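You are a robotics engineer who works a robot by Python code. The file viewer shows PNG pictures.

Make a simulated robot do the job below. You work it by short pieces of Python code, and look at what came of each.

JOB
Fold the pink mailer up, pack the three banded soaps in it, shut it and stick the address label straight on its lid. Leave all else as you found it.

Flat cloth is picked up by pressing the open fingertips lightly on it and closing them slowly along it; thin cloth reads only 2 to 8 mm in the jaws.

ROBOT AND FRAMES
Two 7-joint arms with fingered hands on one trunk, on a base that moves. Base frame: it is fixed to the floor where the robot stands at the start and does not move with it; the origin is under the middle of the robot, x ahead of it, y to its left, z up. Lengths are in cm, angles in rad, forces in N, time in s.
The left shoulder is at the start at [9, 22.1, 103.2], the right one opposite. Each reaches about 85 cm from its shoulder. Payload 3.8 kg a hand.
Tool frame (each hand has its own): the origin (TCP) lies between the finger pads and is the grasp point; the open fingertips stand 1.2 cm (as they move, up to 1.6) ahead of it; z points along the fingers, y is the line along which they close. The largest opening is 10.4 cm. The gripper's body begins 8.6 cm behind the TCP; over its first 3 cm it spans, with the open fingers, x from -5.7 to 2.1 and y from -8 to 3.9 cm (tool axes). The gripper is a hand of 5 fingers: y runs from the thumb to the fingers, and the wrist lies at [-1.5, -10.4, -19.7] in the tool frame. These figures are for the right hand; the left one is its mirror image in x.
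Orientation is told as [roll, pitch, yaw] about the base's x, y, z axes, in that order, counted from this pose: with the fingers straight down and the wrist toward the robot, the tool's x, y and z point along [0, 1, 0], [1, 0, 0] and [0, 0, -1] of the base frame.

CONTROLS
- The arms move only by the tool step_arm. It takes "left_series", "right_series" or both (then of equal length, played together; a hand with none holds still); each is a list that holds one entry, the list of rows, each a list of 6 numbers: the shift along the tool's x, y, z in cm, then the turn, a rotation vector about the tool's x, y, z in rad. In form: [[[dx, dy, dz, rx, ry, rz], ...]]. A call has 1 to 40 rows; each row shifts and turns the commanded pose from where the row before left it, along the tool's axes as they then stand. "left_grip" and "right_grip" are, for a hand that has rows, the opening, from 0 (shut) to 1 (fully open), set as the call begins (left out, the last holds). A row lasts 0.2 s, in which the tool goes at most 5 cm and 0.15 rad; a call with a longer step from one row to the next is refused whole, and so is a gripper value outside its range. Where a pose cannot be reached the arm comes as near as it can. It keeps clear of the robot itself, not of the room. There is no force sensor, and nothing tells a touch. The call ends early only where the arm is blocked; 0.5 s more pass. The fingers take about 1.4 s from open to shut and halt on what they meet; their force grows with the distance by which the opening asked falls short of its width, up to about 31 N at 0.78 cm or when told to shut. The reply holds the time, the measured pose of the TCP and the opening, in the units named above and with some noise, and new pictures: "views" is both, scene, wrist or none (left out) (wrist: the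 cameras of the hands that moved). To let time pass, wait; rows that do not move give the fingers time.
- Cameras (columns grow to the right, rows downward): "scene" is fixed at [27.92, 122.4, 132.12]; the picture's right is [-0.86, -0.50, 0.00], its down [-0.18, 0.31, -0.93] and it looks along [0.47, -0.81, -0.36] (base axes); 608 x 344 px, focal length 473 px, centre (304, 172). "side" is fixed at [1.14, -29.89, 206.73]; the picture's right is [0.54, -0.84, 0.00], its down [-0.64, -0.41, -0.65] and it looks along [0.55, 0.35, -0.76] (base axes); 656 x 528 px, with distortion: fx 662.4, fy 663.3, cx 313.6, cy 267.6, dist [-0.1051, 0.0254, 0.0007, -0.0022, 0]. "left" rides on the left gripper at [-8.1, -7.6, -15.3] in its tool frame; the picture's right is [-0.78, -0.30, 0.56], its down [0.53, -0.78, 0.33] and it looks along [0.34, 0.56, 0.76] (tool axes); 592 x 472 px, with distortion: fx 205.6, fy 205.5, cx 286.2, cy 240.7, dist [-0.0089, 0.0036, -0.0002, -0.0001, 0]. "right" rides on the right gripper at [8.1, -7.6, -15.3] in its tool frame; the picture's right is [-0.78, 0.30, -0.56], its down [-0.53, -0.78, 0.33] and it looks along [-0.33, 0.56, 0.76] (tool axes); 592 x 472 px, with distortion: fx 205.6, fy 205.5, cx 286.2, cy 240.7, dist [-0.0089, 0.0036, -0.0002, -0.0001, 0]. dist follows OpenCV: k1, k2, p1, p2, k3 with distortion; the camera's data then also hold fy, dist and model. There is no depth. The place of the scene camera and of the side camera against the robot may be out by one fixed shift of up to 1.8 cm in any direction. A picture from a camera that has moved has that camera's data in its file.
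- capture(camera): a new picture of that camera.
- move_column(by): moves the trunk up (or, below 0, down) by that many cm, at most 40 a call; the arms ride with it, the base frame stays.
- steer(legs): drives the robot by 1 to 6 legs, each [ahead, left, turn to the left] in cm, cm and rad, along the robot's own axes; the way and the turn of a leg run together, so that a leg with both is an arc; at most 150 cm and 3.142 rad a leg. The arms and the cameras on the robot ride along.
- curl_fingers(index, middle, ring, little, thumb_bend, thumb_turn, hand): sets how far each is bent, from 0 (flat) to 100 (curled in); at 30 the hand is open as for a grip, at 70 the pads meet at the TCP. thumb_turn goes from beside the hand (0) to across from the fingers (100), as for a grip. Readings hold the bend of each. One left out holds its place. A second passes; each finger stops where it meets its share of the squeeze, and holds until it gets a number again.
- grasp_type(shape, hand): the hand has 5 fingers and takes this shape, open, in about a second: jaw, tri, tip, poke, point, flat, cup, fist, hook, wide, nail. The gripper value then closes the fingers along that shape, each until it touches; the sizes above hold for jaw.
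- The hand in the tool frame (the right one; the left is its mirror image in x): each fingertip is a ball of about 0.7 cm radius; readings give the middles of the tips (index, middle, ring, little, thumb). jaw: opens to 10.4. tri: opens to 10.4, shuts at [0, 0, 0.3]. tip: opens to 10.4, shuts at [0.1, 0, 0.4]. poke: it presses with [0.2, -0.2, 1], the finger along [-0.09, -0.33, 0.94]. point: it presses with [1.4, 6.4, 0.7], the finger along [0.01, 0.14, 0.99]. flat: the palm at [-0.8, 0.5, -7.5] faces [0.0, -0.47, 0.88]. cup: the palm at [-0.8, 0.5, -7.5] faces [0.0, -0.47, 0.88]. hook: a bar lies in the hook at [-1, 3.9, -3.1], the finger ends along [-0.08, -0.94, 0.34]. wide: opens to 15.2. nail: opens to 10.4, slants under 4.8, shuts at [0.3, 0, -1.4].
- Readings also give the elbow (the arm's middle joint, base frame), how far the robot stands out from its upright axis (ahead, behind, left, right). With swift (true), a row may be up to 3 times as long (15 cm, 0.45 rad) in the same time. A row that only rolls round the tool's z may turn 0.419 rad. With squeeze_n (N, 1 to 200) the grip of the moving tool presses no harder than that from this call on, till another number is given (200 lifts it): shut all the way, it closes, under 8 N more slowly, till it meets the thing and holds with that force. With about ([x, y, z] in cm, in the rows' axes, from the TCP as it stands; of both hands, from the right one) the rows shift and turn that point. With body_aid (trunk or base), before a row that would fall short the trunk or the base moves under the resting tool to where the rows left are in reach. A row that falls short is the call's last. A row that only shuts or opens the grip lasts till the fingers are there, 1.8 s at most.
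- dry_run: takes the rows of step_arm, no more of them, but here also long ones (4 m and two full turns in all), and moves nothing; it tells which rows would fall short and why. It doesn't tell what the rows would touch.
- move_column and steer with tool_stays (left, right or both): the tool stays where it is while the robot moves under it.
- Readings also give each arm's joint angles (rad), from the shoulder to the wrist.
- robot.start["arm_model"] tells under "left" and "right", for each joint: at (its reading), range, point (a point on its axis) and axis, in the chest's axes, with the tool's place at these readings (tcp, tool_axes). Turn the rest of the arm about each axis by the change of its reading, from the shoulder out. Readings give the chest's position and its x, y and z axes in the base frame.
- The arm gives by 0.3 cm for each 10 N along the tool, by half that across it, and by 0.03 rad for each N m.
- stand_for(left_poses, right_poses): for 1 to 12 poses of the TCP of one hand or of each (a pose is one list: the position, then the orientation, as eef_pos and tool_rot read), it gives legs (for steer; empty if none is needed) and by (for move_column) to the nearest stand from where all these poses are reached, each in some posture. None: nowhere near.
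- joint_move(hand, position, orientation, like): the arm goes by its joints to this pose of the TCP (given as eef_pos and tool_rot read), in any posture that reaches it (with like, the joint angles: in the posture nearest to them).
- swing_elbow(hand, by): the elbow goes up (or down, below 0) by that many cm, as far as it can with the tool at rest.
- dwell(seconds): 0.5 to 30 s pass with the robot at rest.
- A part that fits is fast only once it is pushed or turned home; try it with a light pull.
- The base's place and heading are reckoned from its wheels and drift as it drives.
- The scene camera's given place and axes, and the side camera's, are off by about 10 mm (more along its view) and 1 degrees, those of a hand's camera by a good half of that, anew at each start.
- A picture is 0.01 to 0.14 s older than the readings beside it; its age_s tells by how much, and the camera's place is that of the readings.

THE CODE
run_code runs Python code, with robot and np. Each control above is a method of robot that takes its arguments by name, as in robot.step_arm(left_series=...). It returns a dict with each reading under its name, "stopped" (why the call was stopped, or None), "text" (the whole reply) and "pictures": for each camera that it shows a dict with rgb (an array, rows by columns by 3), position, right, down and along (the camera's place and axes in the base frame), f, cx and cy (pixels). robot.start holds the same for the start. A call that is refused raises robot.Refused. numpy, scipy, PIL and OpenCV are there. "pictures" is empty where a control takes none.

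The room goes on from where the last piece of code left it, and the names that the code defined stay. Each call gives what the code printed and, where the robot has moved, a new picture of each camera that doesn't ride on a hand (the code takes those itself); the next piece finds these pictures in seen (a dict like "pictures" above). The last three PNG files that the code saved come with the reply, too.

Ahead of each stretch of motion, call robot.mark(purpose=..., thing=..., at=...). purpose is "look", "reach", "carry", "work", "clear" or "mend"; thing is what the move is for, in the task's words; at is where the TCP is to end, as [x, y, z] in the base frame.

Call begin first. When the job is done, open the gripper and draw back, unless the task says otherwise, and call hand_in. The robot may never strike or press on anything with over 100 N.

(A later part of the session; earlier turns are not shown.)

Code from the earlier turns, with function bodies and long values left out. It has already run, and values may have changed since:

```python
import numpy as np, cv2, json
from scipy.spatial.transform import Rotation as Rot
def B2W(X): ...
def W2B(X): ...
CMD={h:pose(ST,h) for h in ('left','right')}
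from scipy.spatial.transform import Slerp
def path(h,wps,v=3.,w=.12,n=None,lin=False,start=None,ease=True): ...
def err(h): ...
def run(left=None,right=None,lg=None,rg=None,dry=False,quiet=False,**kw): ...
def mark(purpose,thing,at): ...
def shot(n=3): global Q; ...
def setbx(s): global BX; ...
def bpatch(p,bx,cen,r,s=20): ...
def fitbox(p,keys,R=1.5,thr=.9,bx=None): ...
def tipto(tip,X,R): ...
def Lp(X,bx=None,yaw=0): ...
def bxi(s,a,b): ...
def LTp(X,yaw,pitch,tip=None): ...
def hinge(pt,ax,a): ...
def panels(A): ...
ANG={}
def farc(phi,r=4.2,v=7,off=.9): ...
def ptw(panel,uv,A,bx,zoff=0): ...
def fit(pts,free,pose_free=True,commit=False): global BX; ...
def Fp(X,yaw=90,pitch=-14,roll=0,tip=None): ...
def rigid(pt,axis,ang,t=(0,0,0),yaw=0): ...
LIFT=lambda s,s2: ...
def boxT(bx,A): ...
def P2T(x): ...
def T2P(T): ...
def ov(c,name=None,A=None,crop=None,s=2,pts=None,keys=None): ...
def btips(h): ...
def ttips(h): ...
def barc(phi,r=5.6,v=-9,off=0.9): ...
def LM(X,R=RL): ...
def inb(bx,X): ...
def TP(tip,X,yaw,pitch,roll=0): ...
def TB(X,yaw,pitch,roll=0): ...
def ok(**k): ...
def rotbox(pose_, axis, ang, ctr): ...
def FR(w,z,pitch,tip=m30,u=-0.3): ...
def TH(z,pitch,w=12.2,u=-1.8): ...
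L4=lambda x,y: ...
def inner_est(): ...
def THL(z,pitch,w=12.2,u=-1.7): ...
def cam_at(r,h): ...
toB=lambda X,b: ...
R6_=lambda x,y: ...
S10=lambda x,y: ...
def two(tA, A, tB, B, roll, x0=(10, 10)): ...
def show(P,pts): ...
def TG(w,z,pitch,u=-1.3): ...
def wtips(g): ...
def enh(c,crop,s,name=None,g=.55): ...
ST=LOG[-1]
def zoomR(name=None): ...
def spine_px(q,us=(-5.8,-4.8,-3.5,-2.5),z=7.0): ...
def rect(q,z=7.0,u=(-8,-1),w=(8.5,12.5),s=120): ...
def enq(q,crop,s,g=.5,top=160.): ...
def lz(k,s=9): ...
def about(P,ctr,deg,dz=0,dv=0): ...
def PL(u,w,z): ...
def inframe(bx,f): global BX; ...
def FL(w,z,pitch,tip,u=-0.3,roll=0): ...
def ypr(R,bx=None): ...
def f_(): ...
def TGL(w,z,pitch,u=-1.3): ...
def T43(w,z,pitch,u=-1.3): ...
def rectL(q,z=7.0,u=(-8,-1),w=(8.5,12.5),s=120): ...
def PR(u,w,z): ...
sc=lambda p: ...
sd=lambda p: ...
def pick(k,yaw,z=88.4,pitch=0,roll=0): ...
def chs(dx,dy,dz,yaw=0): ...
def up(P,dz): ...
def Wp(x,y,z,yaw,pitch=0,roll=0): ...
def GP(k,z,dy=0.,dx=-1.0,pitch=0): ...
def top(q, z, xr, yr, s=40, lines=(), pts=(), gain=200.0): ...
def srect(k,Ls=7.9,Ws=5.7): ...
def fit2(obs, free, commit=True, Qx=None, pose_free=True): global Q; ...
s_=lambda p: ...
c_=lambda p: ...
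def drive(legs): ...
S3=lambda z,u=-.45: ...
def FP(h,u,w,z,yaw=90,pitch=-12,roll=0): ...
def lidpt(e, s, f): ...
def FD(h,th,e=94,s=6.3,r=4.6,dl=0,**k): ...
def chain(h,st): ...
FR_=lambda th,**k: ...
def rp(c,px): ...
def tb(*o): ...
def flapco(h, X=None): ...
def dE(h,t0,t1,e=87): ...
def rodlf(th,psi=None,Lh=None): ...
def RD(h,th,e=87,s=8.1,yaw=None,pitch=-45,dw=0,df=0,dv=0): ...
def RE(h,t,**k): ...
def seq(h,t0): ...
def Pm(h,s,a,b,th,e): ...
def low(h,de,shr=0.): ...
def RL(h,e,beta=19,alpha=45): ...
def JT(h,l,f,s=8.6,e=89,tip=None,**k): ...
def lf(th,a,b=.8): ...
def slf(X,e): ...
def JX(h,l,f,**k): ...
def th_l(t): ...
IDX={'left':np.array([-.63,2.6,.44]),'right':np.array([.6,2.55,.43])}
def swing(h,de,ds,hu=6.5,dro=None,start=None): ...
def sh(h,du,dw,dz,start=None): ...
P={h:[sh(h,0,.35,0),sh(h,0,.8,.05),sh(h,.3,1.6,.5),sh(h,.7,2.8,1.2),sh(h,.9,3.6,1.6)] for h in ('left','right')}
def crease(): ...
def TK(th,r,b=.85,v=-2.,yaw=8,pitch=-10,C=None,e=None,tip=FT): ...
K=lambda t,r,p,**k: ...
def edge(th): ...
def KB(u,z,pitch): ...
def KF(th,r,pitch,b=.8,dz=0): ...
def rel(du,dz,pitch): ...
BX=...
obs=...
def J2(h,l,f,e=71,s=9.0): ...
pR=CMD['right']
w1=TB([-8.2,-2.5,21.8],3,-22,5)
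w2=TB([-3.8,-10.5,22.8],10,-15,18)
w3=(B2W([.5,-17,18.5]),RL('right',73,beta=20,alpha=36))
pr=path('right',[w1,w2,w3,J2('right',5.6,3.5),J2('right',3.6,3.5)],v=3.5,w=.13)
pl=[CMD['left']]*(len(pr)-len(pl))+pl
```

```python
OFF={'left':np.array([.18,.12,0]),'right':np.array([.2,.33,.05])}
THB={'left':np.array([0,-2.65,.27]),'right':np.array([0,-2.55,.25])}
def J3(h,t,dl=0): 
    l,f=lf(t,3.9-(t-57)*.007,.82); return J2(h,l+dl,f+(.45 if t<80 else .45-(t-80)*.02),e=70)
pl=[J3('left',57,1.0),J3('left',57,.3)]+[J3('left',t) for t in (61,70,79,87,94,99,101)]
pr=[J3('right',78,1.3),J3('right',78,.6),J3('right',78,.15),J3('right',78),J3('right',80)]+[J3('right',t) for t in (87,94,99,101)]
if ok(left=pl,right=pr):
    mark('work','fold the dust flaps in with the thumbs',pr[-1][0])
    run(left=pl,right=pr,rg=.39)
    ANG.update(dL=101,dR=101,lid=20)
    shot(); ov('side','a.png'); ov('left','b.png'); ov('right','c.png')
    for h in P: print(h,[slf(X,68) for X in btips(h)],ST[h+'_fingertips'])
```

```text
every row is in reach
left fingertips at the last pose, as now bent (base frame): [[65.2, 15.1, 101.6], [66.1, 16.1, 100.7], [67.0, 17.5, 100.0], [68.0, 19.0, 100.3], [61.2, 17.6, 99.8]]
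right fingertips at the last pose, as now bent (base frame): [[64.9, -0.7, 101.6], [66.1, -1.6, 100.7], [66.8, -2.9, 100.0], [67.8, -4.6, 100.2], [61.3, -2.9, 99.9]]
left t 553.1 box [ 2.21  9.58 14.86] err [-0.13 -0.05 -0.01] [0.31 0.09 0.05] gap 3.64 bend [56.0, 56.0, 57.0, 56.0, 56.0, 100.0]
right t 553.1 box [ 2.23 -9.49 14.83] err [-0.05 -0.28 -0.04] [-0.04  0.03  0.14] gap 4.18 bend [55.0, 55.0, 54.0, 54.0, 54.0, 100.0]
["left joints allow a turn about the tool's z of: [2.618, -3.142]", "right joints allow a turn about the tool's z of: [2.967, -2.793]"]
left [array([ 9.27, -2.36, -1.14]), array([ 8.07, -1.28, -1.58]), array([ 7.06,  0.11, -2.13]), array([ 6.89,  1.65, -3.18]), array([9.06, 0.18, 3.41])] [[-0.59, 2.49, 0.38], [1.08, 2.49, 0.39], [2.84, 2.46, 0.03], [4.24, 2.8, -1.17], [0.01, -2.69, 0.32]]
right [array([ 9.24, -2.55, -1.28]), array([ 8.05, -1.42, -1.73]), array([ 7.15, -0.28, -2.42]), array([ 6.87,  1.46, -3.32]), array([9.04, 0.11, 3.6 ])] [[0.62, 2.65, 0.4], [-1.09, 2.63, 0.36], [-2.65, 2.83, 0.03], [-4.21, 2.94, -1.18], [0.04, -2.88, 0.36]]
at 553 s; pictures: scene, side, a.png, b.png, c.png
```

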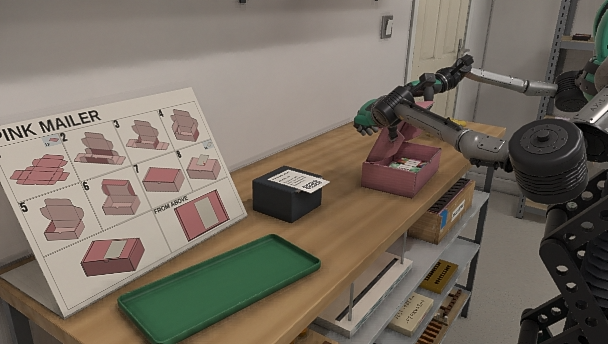

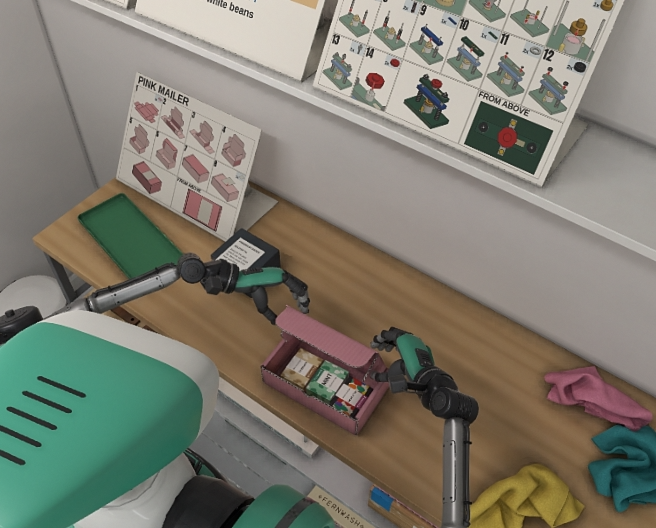

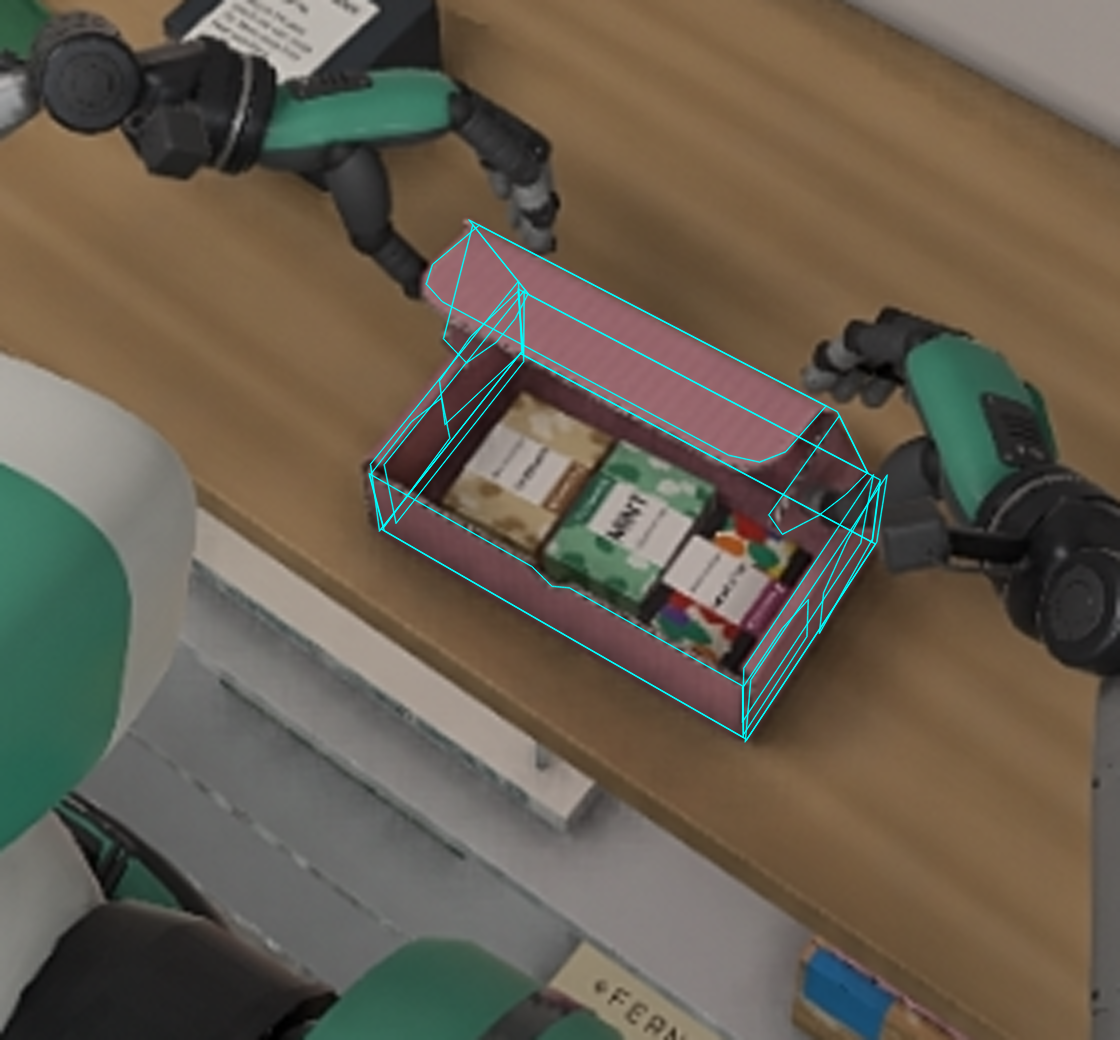

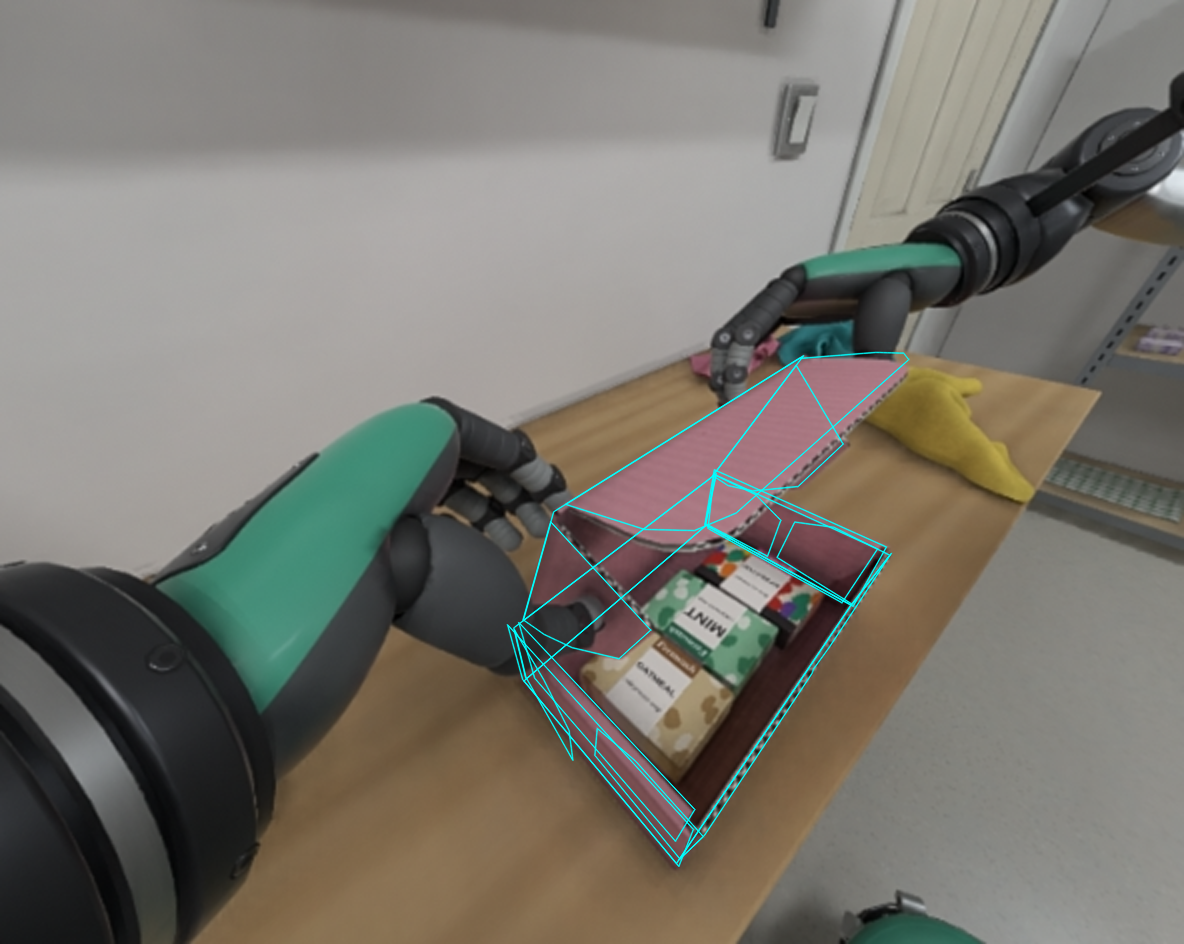

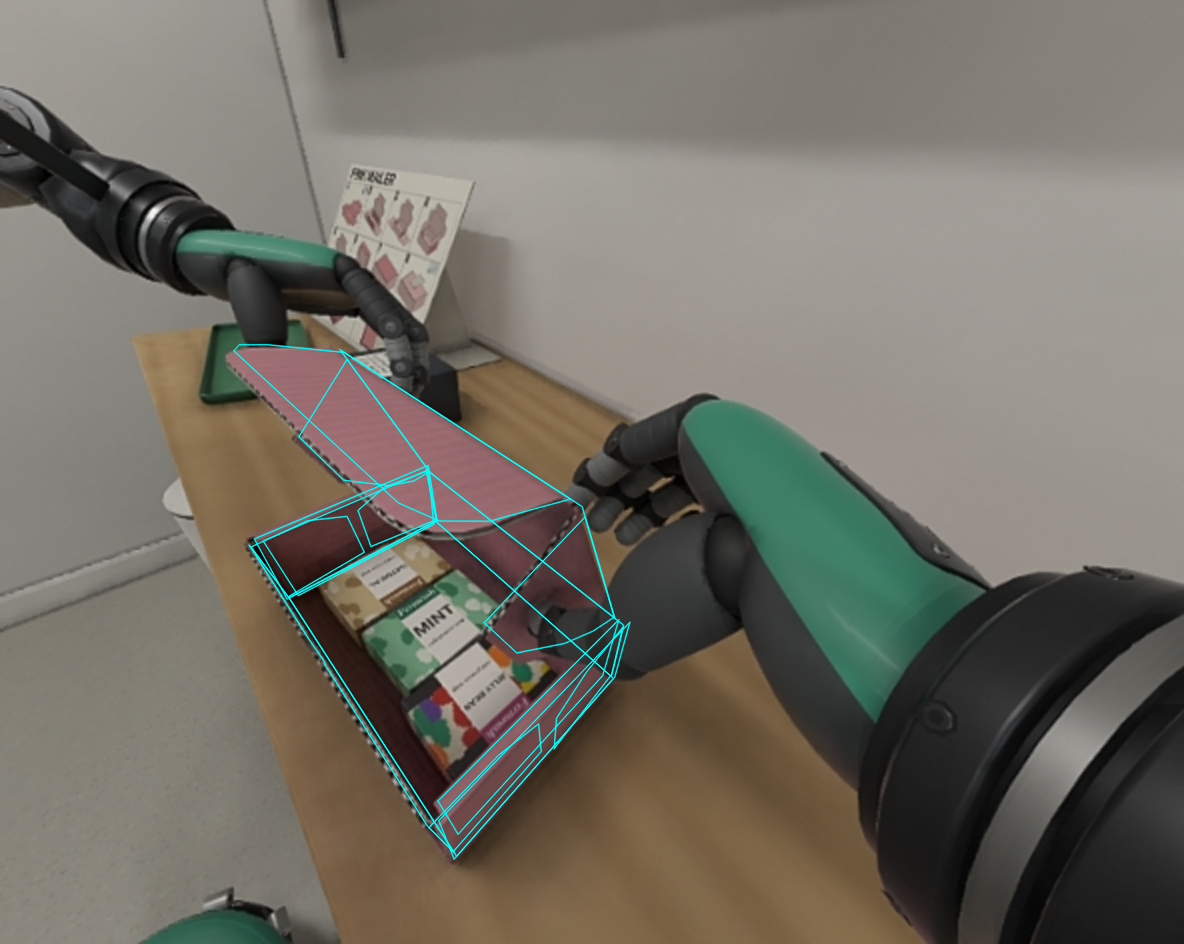

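```python
IDX={'left':np.array([-.6,2.5,.4]),'right':np.array([.61,2.68,.4])}
P={h:[swing(h,de,ds,hu=6.45) for de,ds in ((1.5,-.12),(5,-.28),(10,-.44),(15,-.58),(20,-.68),(25,-.74),(29.5,-.78),(32.5,-.8))] for h in ('left','right')}
for h in P:
    p,R=P[h][-1]; print(h,[W2B(p+R@np.array(t)) for t in ST[h+'_fingertips']])
if ok(left=P['left'],right=P['right']):
    mark('work','lower the lid with its dust flaps inside',P['right'][-1][0])
    run(left=P['left'],right=P['right'])
    ANG.update(lid=180-ANG['b']-37.5,tuck=55)
    shot(); ov('side','a.png'); ov('left','b.png'); ov('right','c.png')
    for h in P: print(h,err(h),btips(h)[[0,4]])
```

```text
left [array([ 0.25,  8.  , 12.5 ]), array([ 1.48,  9.07, 12.16]), array([ 2.62, 10.45, 12.02]), array([ 3.38, 11.99, 12.77]), array([-2.21, 10.53,  8.67])]
right [array([ 0.26, -7.48, 12.57]), array([ 1.49, -8.61, 12.24]), array([ 2.62, -9.75, 12.28]), array([  3.37, -11.5 ,  12.85]), array([ -2.41, -10.12,   8.47])]
every row is in reach
left fingertips at the last pose, as now bent (base frame): [[61.3, 15.1, 98.5], [62.6, 16.2, 98.1], [63.7, 17.5, 98.0], [64.4, 19.1, 98.8], [58.9, 17.6, 94.7]]
right fingertips at the last pose, as now bent (base frame): [[61.2, -0.4, 98.5], [62.5, -1.6, 98.2], [63.6, -2.8, 98.1], [64.3, -4.5, 98.8], [58.5, -3.1, 94.4]]
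left t 555.2 box [-0.97  9.42 10.94] err [-0.12 -0.22  0.11] [ 0.12  0.03 -0.  ] gap 3.62 bend [55.0, 56.0, 57.0, 56.0, 56.0, 100.0]
right t 555.2 box [-0.98 -9.42 10.87] err [-0.07 -0.21  0.08] [ 0.17 -0.11 -0.23] gap 4.15 bend [54.0, 55.0, 54.0, 54.0, 54.0, 100.0]
["left joints allow a turn about the tool's z of: [2.967, -0.175]", "right joints allow a turn about the tool's z of: [0.175, -2.967]"]
left (array([-0.12, -0.22,  0.11]), array([ 0.,  0., -0.])) [[ 0.23  7.75 12.73]
 [-2.29 10.28  8.96]]
right (array([-0.07, -0.21,  0.08]), array([ 0., -0., -0.])) [[  0.31  -7.64  12.82]
 [ -2.42 -10.41   8.67]]
at 555 s; pictures: scene, side, a.png, b.png, c.png
```

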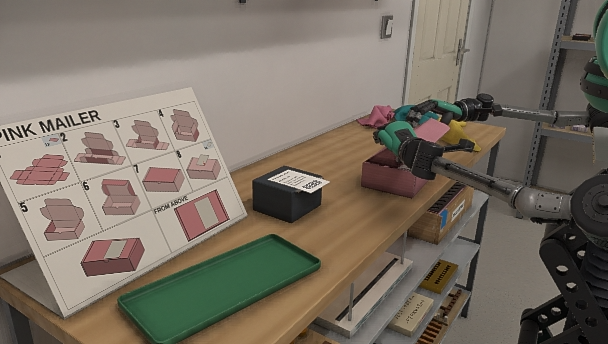

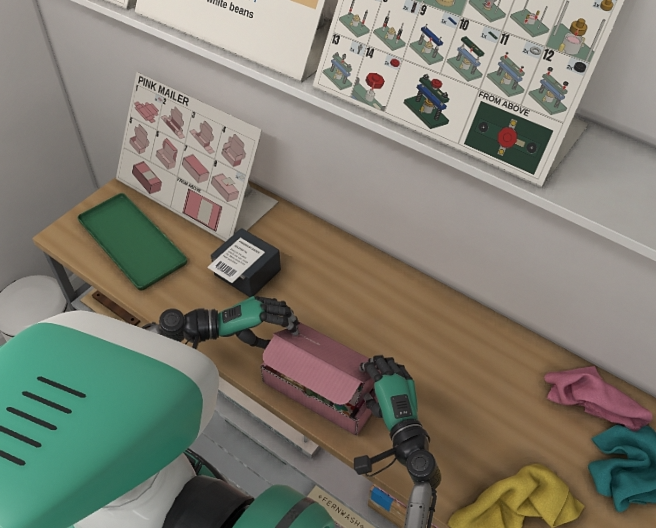

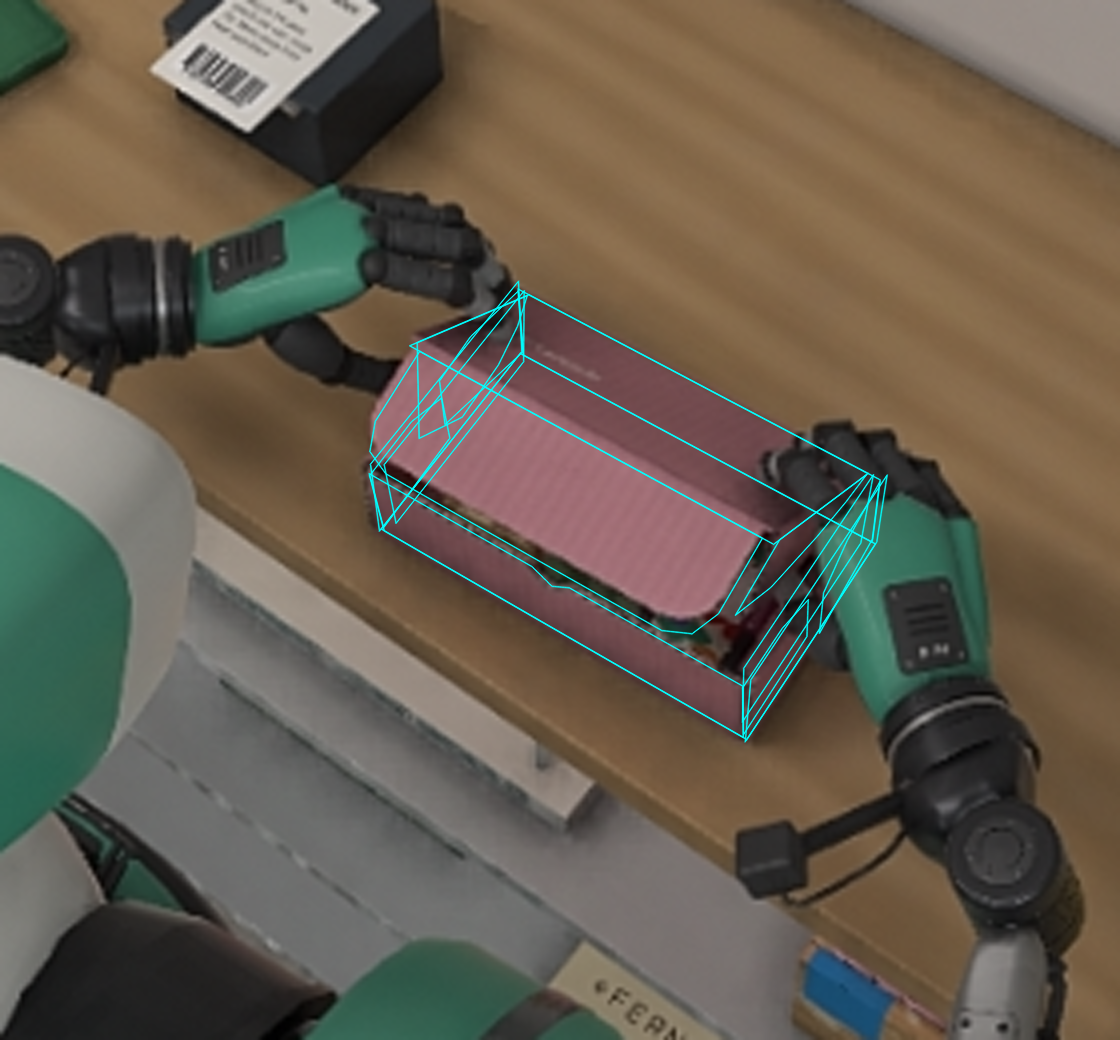

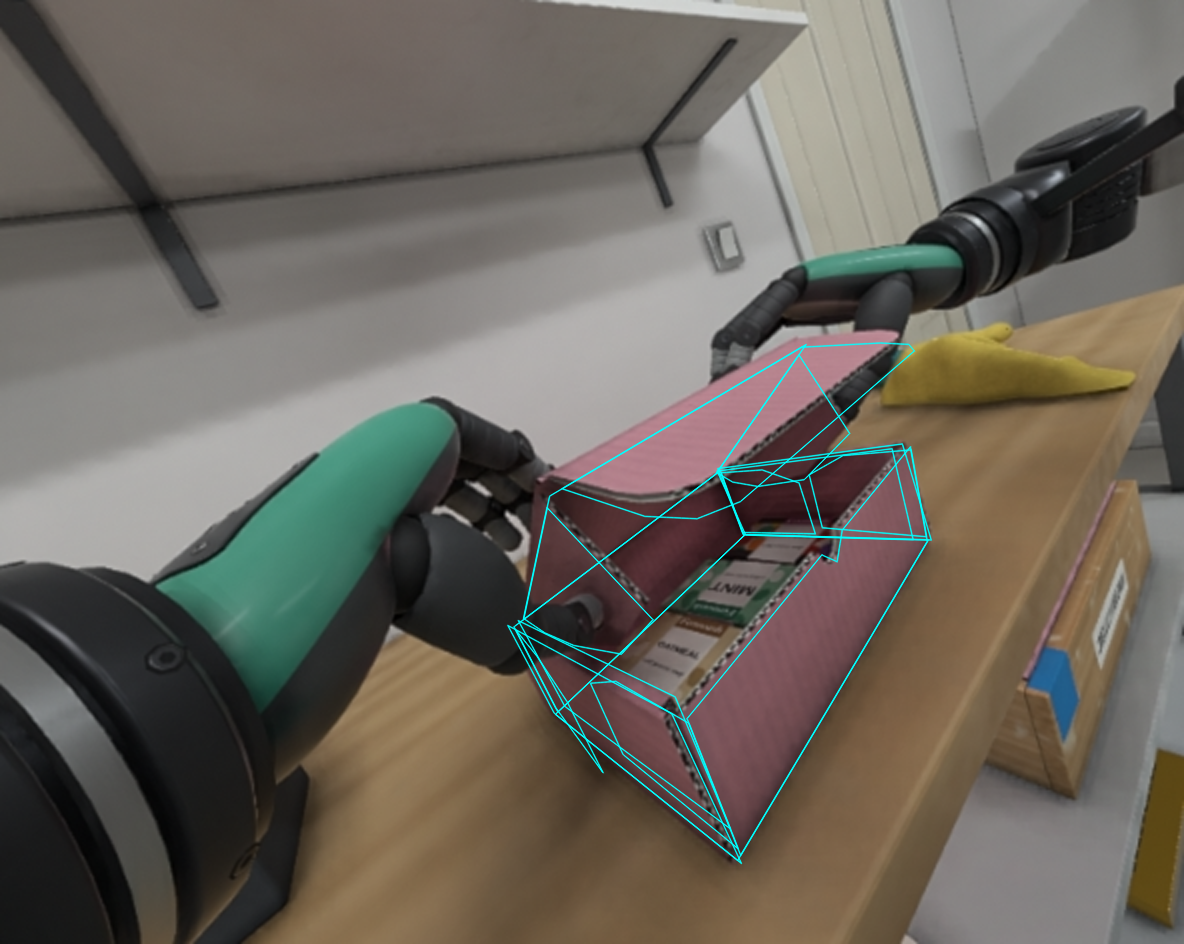

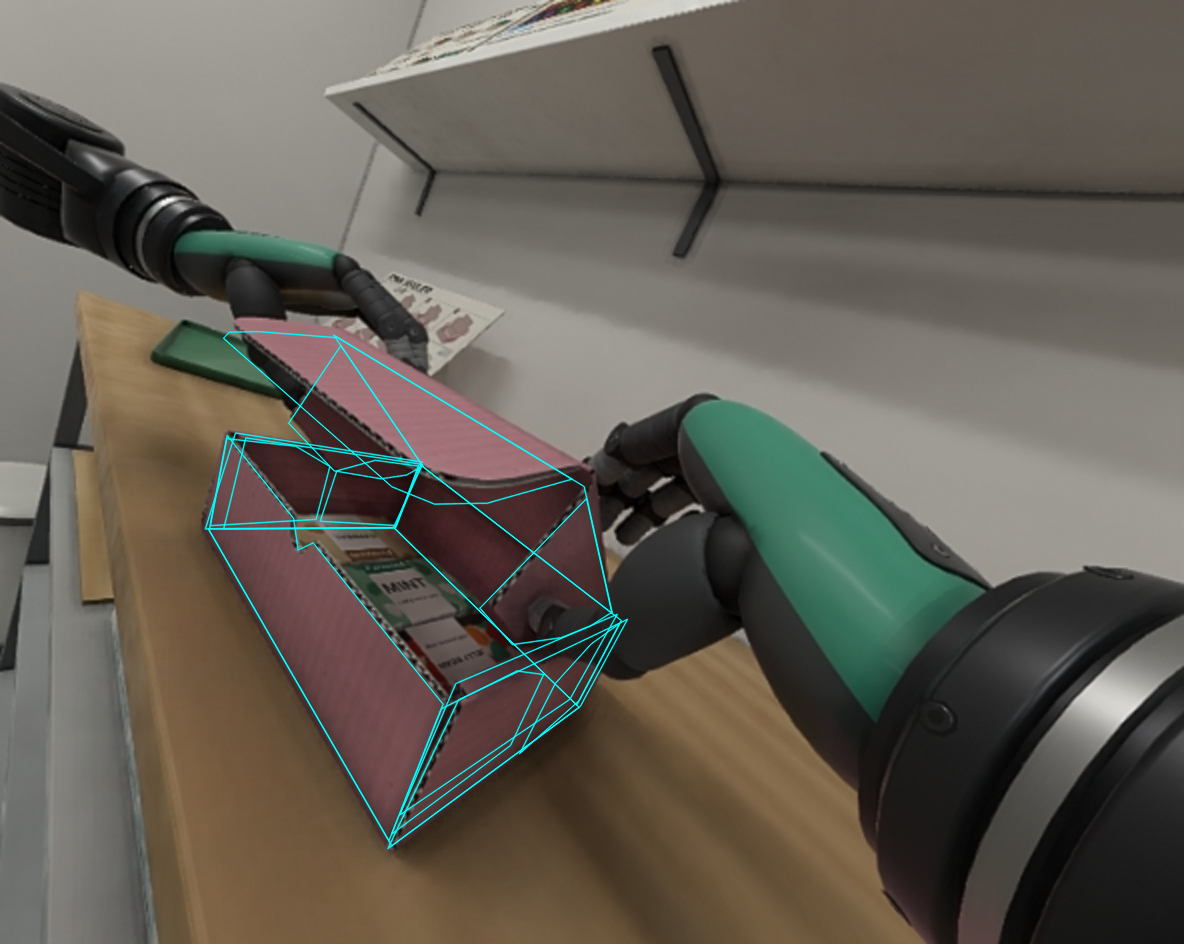

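```python
obs=[('side','f',(-13.1,11),(365,470)),('side','f',(-13.1,-11),(745,682)),('side','floor',(-6.75,-11.3),(748,738)),('side','lid',(25.95,10.3),(411,338)),('side','lid',(25.95,-10.3),(774,534)),
('left','lid',(25.95,10.3),(538,481)),('left','dL',(23.4,15.8),(648,603)),('left','floor',(-6.75,11.1),(735,859)),('left','f',(-13.1,-11),(906,449)),('left','f',(-13.1,11),(680,711)),('left','floor',(-6.75,-11.1),(930,540)),('left','tuck',(31.4,-9.1),(899,337)),('left','tuck',(31.95,7.8),(680,496)),
('right','floor',(-6.75,-11.1),(391,849)),('right','floor',(-6.75,11.1),(204,524)),('right','f',(-13.1,11),(229,436)),('right','f',(-13.1,-11),(448,701)),('right','dR',(23.4,-15.8),(488,602)),('right','lid',(25.95,-10.3),(592,470)),('right','tuck',(31.4,9.1),(235,325)),('right','tuck',(31.95,-7.8),(450,480))]
fit(obs,['f','b','lid','dL','dR','tuck'],commit=True)
C0=crease(); E0=180-ANG['b']-ANG['lid']; HG=W2B(ptw('b',(13.1,0),ANG,BX)); print(C0,E0,HG)
pl=[sh('left',0,.3,-.03),sh('left',0,.7,-.1),sh('left',0,.9,-.12)]
pr=[sh('right',0,.3,0),sh('right',0,.7,0),sh('right',.1,1.2,.3),sh('right',.5,2.6,1.5),sh('right',.7,3.4,3.4)]
if ok(left=pl,right=pr):
    mark('clear','right dust flap: let go while the left index holds the lid down',pr[-1][0])
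    run(left=pl,right=pr)
    ANG.update(dL=90,dR=90)
    shot(); ov('side','a.png'); ov('left','b.png'); ov('right','c.png')
    for h in P: print(h,err(h),btips(h)[[0,4]])
```

```text
[61.14  7.29 85.96] -0.46 {'f': np.float64(86.1), 'b': np.float64(95.2), 'lid': np.float64(43.6), 'dL': np.float64(101.5), 'dR': np.float64(96.2), 'tuck': np.float64(61.1)} res mm [ 2.6  0.6  1.4  1.3  0.7  0.3  0.4  3.   1.6  2.1  1.3  1.  14.5  2.9  4.2  0.7  0.3  0.7  0.4  1.3 14.3]
[-3.66 -0.   15.09] 41.20990993982604 [ 6.01 -0.    6.62]
every row is in reach
left fingertips at the last pose, as now bent (base frame): [[61.5, 16.0, 98.4], [62.6, 17.1, 98.0], [63.7, 18.4, 97.9], [64.4, 20.0, 98.7], [58.9, 18.5, 94.6]]
right fingertips at the last pose, as now bent (base frame): [[62.0, -3.8, 102.0], [63.1, -5.0, 101.6], [64.2, -6.2, 101.5], [64.9, -7.9, 102.2], [59.2, -6.5, 97.9]]
left t 556.8 box [-0.96 10.33 10.72] err [-0.07 -0.17  0.01] [0.09 0.12 0.08] gap 3.63 bend [56.0, 56.0, 57.0, 56.0, 56.0, 100.0]
right t 556.8 box [ -0.52 -12.76  14.17] err [-0.23 -0.1  -0.02] [ 0.14  0.15 -0.1 ] gap 4.16 bend [54.0, 55.0, 54.0, 54.0, 53.0, 100.0]
["left joints allow a turn about the tool's z of: [2.793, -0.175]", "right joints allow a turn about the tool's z of: [0.175, -2.793]"]
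left (array([-0.07, -0.17,  0.01]), array([0., 0., 0.])) [[ 0.25  8.56 12.46]
 [-2.28 11.19  8.74]]
right (array([-0.23, -0.1 , -0.02]), array([ 0.,  0., -0.])) [[  0.77 -10.98  16.11]
 [ -1.98 -13.75  11.98]]
at 557 s; pictures: scene, side, a.png, b.png, c.png
```

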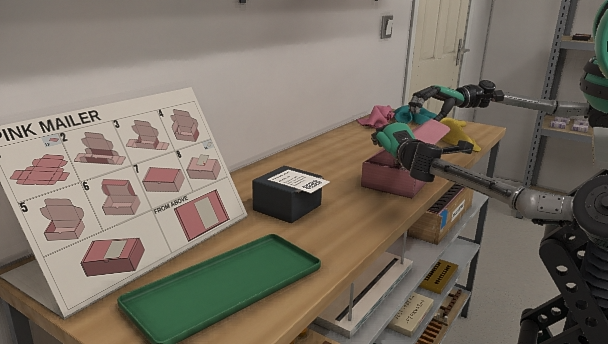

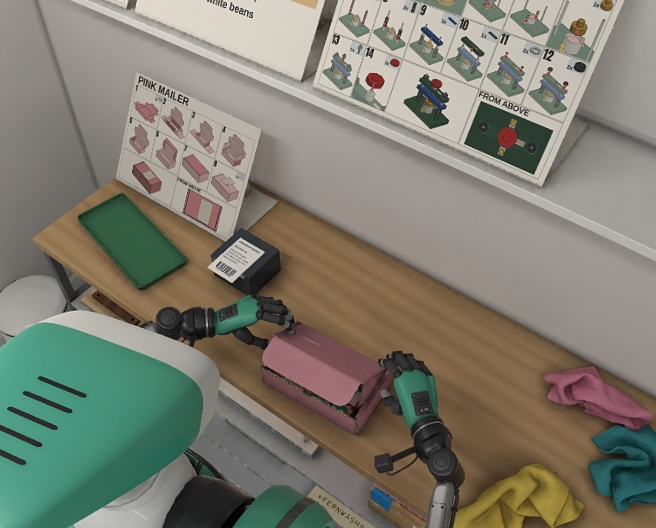

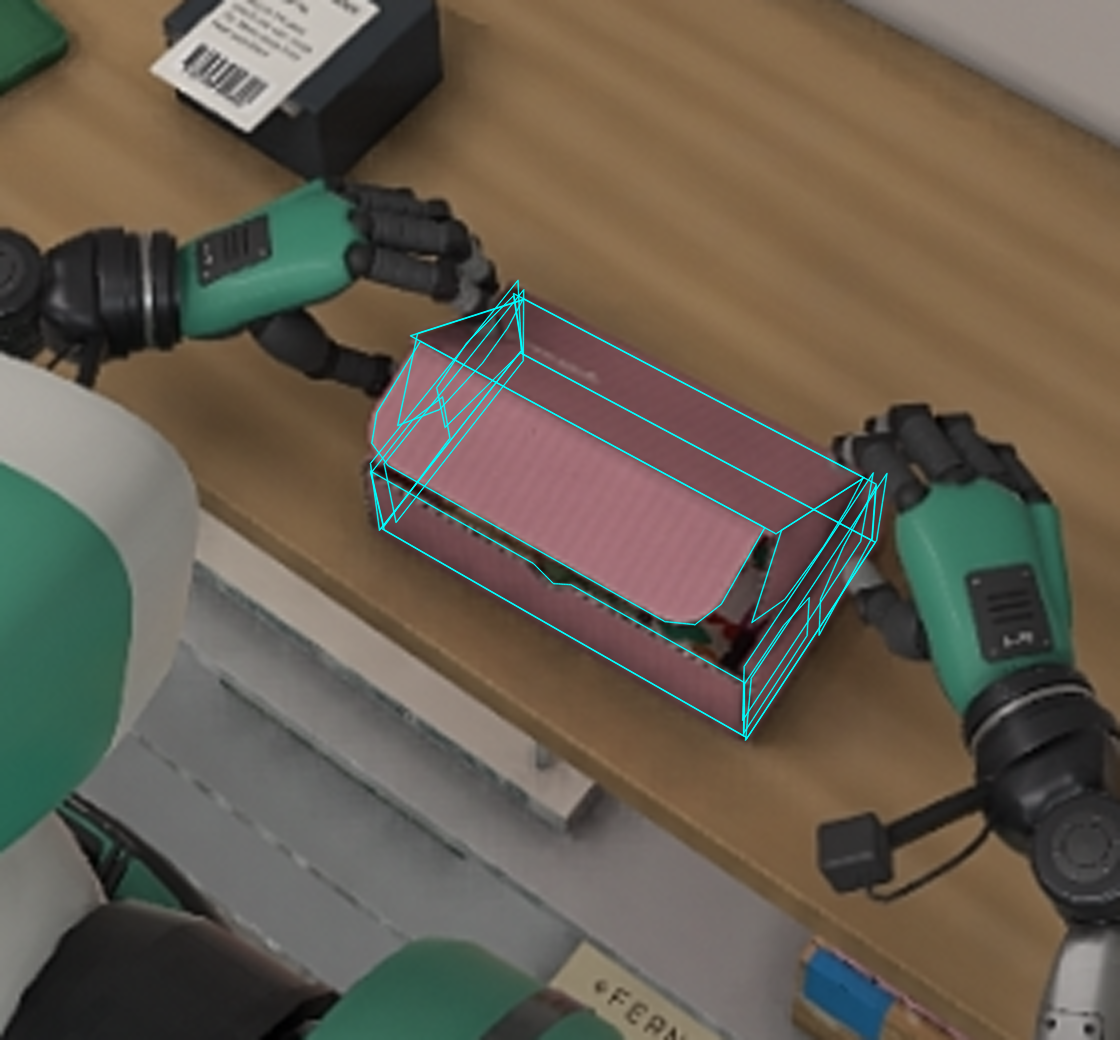

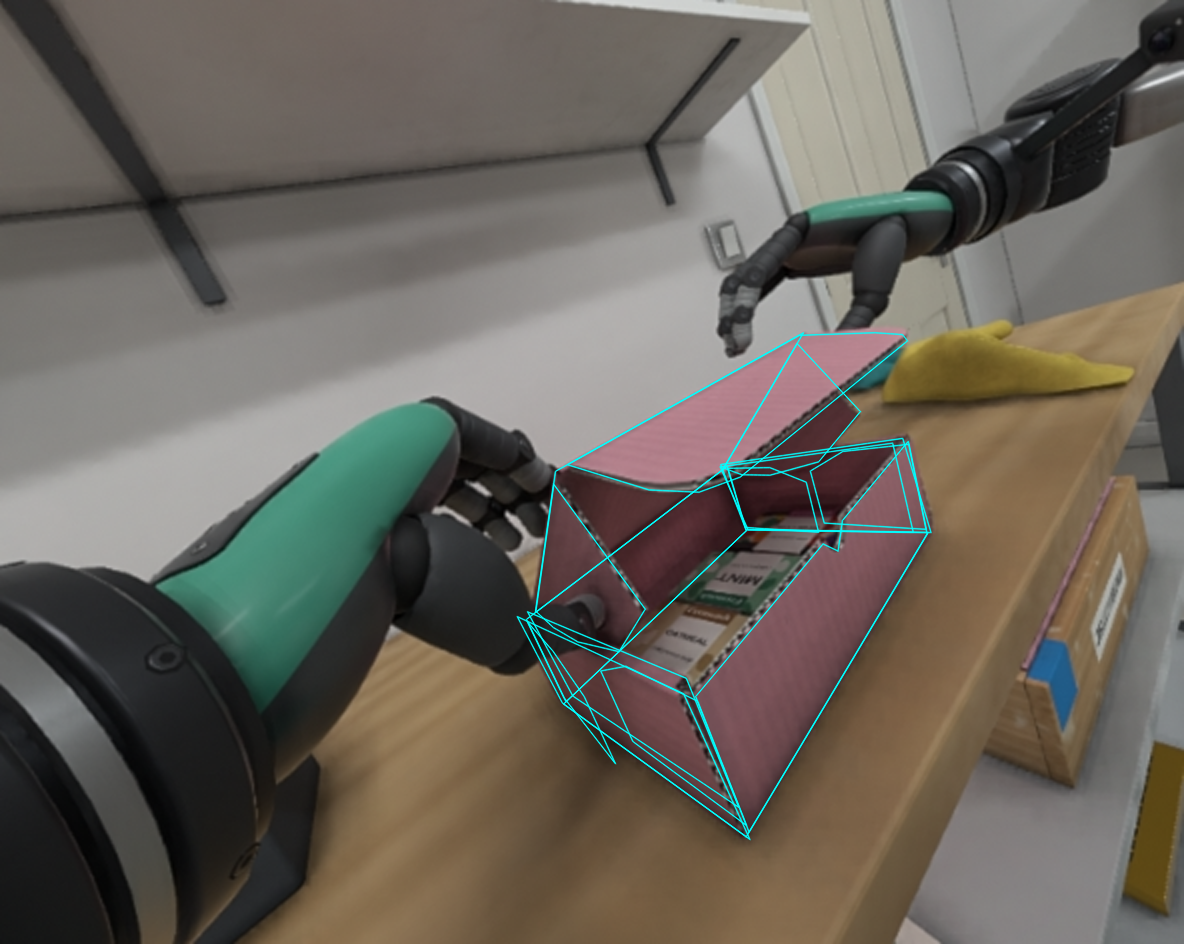

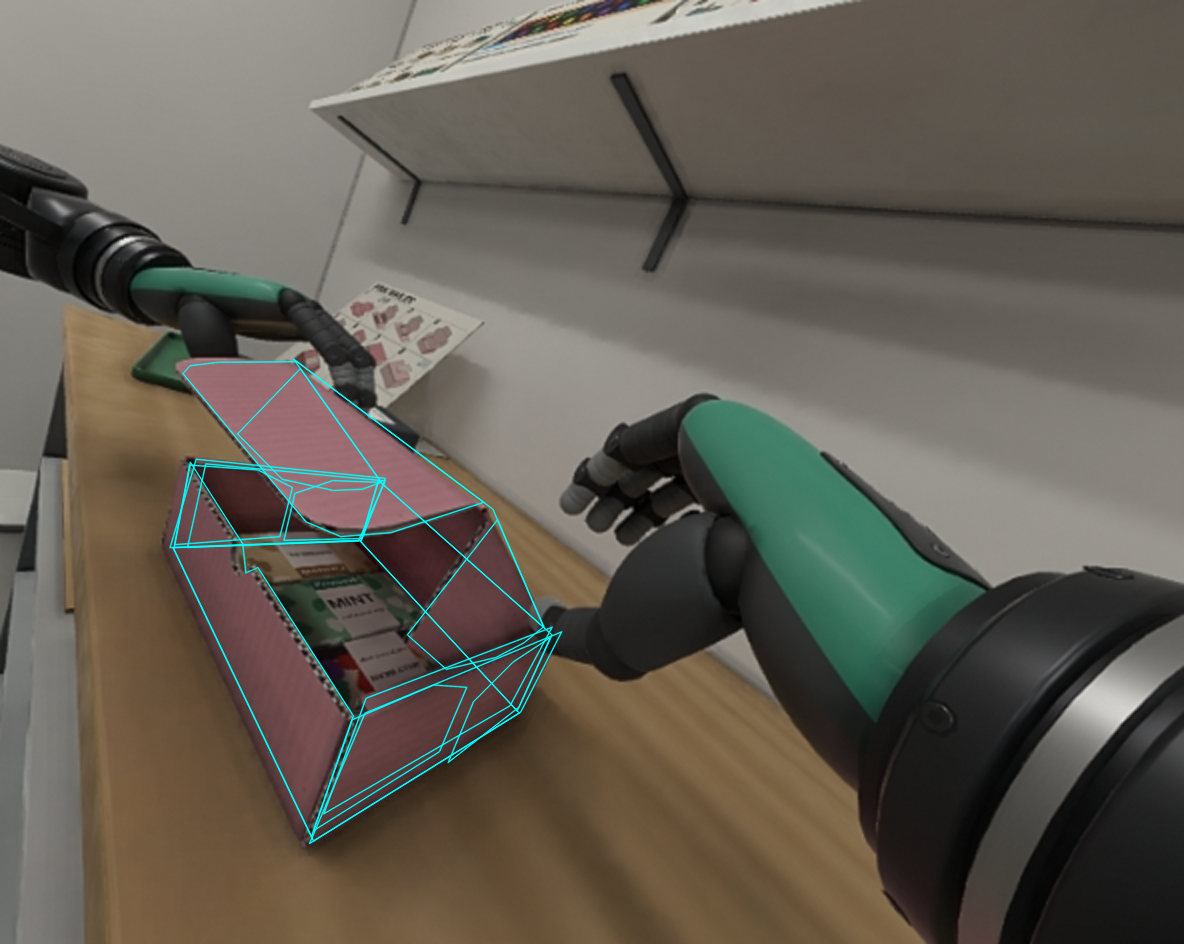

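```python
TT=np.array([0,-4.3,.25]); FI=np.array([-.25,4.3,.4])
def HB(u,z,pitch,v=0.,tip=None):
    p,R=TP(TT if tip is None else tip,[u,v,z],0,pitch); return (p+OFF['right'],R)
st=HB(-8.5,16.6,8)
Sl=Slerp([0,1],Rot.from_matrix([CMD['right'][1],st[1]]))
w1=(B2W([-1.5,-13.2,18.5]),Sl(.3).as_matrix()); w2=(B2W([-3.3,-7.5,19.5]),Sl(.68).as_matrix())
pr=path('right',[w1,w2,st],v=3,w=.135)
print(len(pr)); print([W2B(p+R@TT) for p,R in pr]); print([W2B(p+R@np.array([-4.2,4.3,-1.5])) for p,R in pr])
fut=[HB(-8.5,14.3,8),HB(-7,11.5,2),HB(-6,10,-2),HB(-6.6,8,-11),HB(-8,5,-15)]
if ok(right=pr+fut):
    mark('reach','tuck flap and lid',pr[-1][0])
    run(right=pr,rg=.69)
    shot(5); ov('side','a.png'); ov('left','b.png'); ov('right','c.png')
    print(btips('right'),ST['right_fingertips'])
```

```text
11
[array([ -2.97, -14.48,  12.02]), array([ -3.71, -14.72,  14.08]), array([ -4.45, -14.73,  15.67]), array([ -5.19, -14.49,  16.59]), array([ -5.96, -13.23,  17.35]), array([ -6.69, -11.25,  18.  ]), array([-7.29, -9.02, 18.52]), array([-7.71, -6.79, 18.71]), array([-8.03, -4.18, 18.22]), array([-8.25, -1.24, 17.24]), array([-8.3 ,  0.33, 16.65])]
[array([  4.48, -14.9 ,  18.26]), array([  4.19, -15.31,  19.72]), array([  3.84, -15.57,  20.69]), array([  3.43, -15.62,  20.97]), array([  2.9 , -14.72,  21.08]), array([  2.33, -13.15,  21.09]), array([  1.82, -11.38,  20.99]), array([ 1.4 , -9.64, 20.59]), array([ 1.  , -7.55, 19.52]), array([ 0.62, -5.16, 18.02]), array([ 0.46, -3.87, 17.19])]
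every row is in reach
right fingertips at the last pose, as now bent (base frame): [[60.2, 8.0, 92.7], [60.1, 6.3, 92.6], [60.1, 4.7, 93.0], [59.9, 3.2, 94.3], [54.7, 7.5, 91.3]]
right t 559.5 box [-4.09  0.14 16.42] err [-0.08 -0.19  0.12] [-0.17  0.2  -0.27] gap 7.05 bend [42.0, 42.0, 42.0, 46.0, 44.0, 99.0]
["right joints allow a turn about the tool's z of: [0.175, -3.84]"]
[[ 0.13  0.7  15.4 ]
 [ 0.09 -1.03 15.46]
 [ 0.15 -2.66 15.79]
 [ 0.21 -4.13 17.13]
 [-8.47  0.12 16.73]] [[0.59, 4.32, 0.41], [-1.14, 4.28, 0.36], [-2.78, 4.3, 0.03], [-4.25, 4.17, -1.3], [-0.04, -4.38, 0.32]]
at 559 s; pictures: scene, side, a.png, b.png, c.png
```

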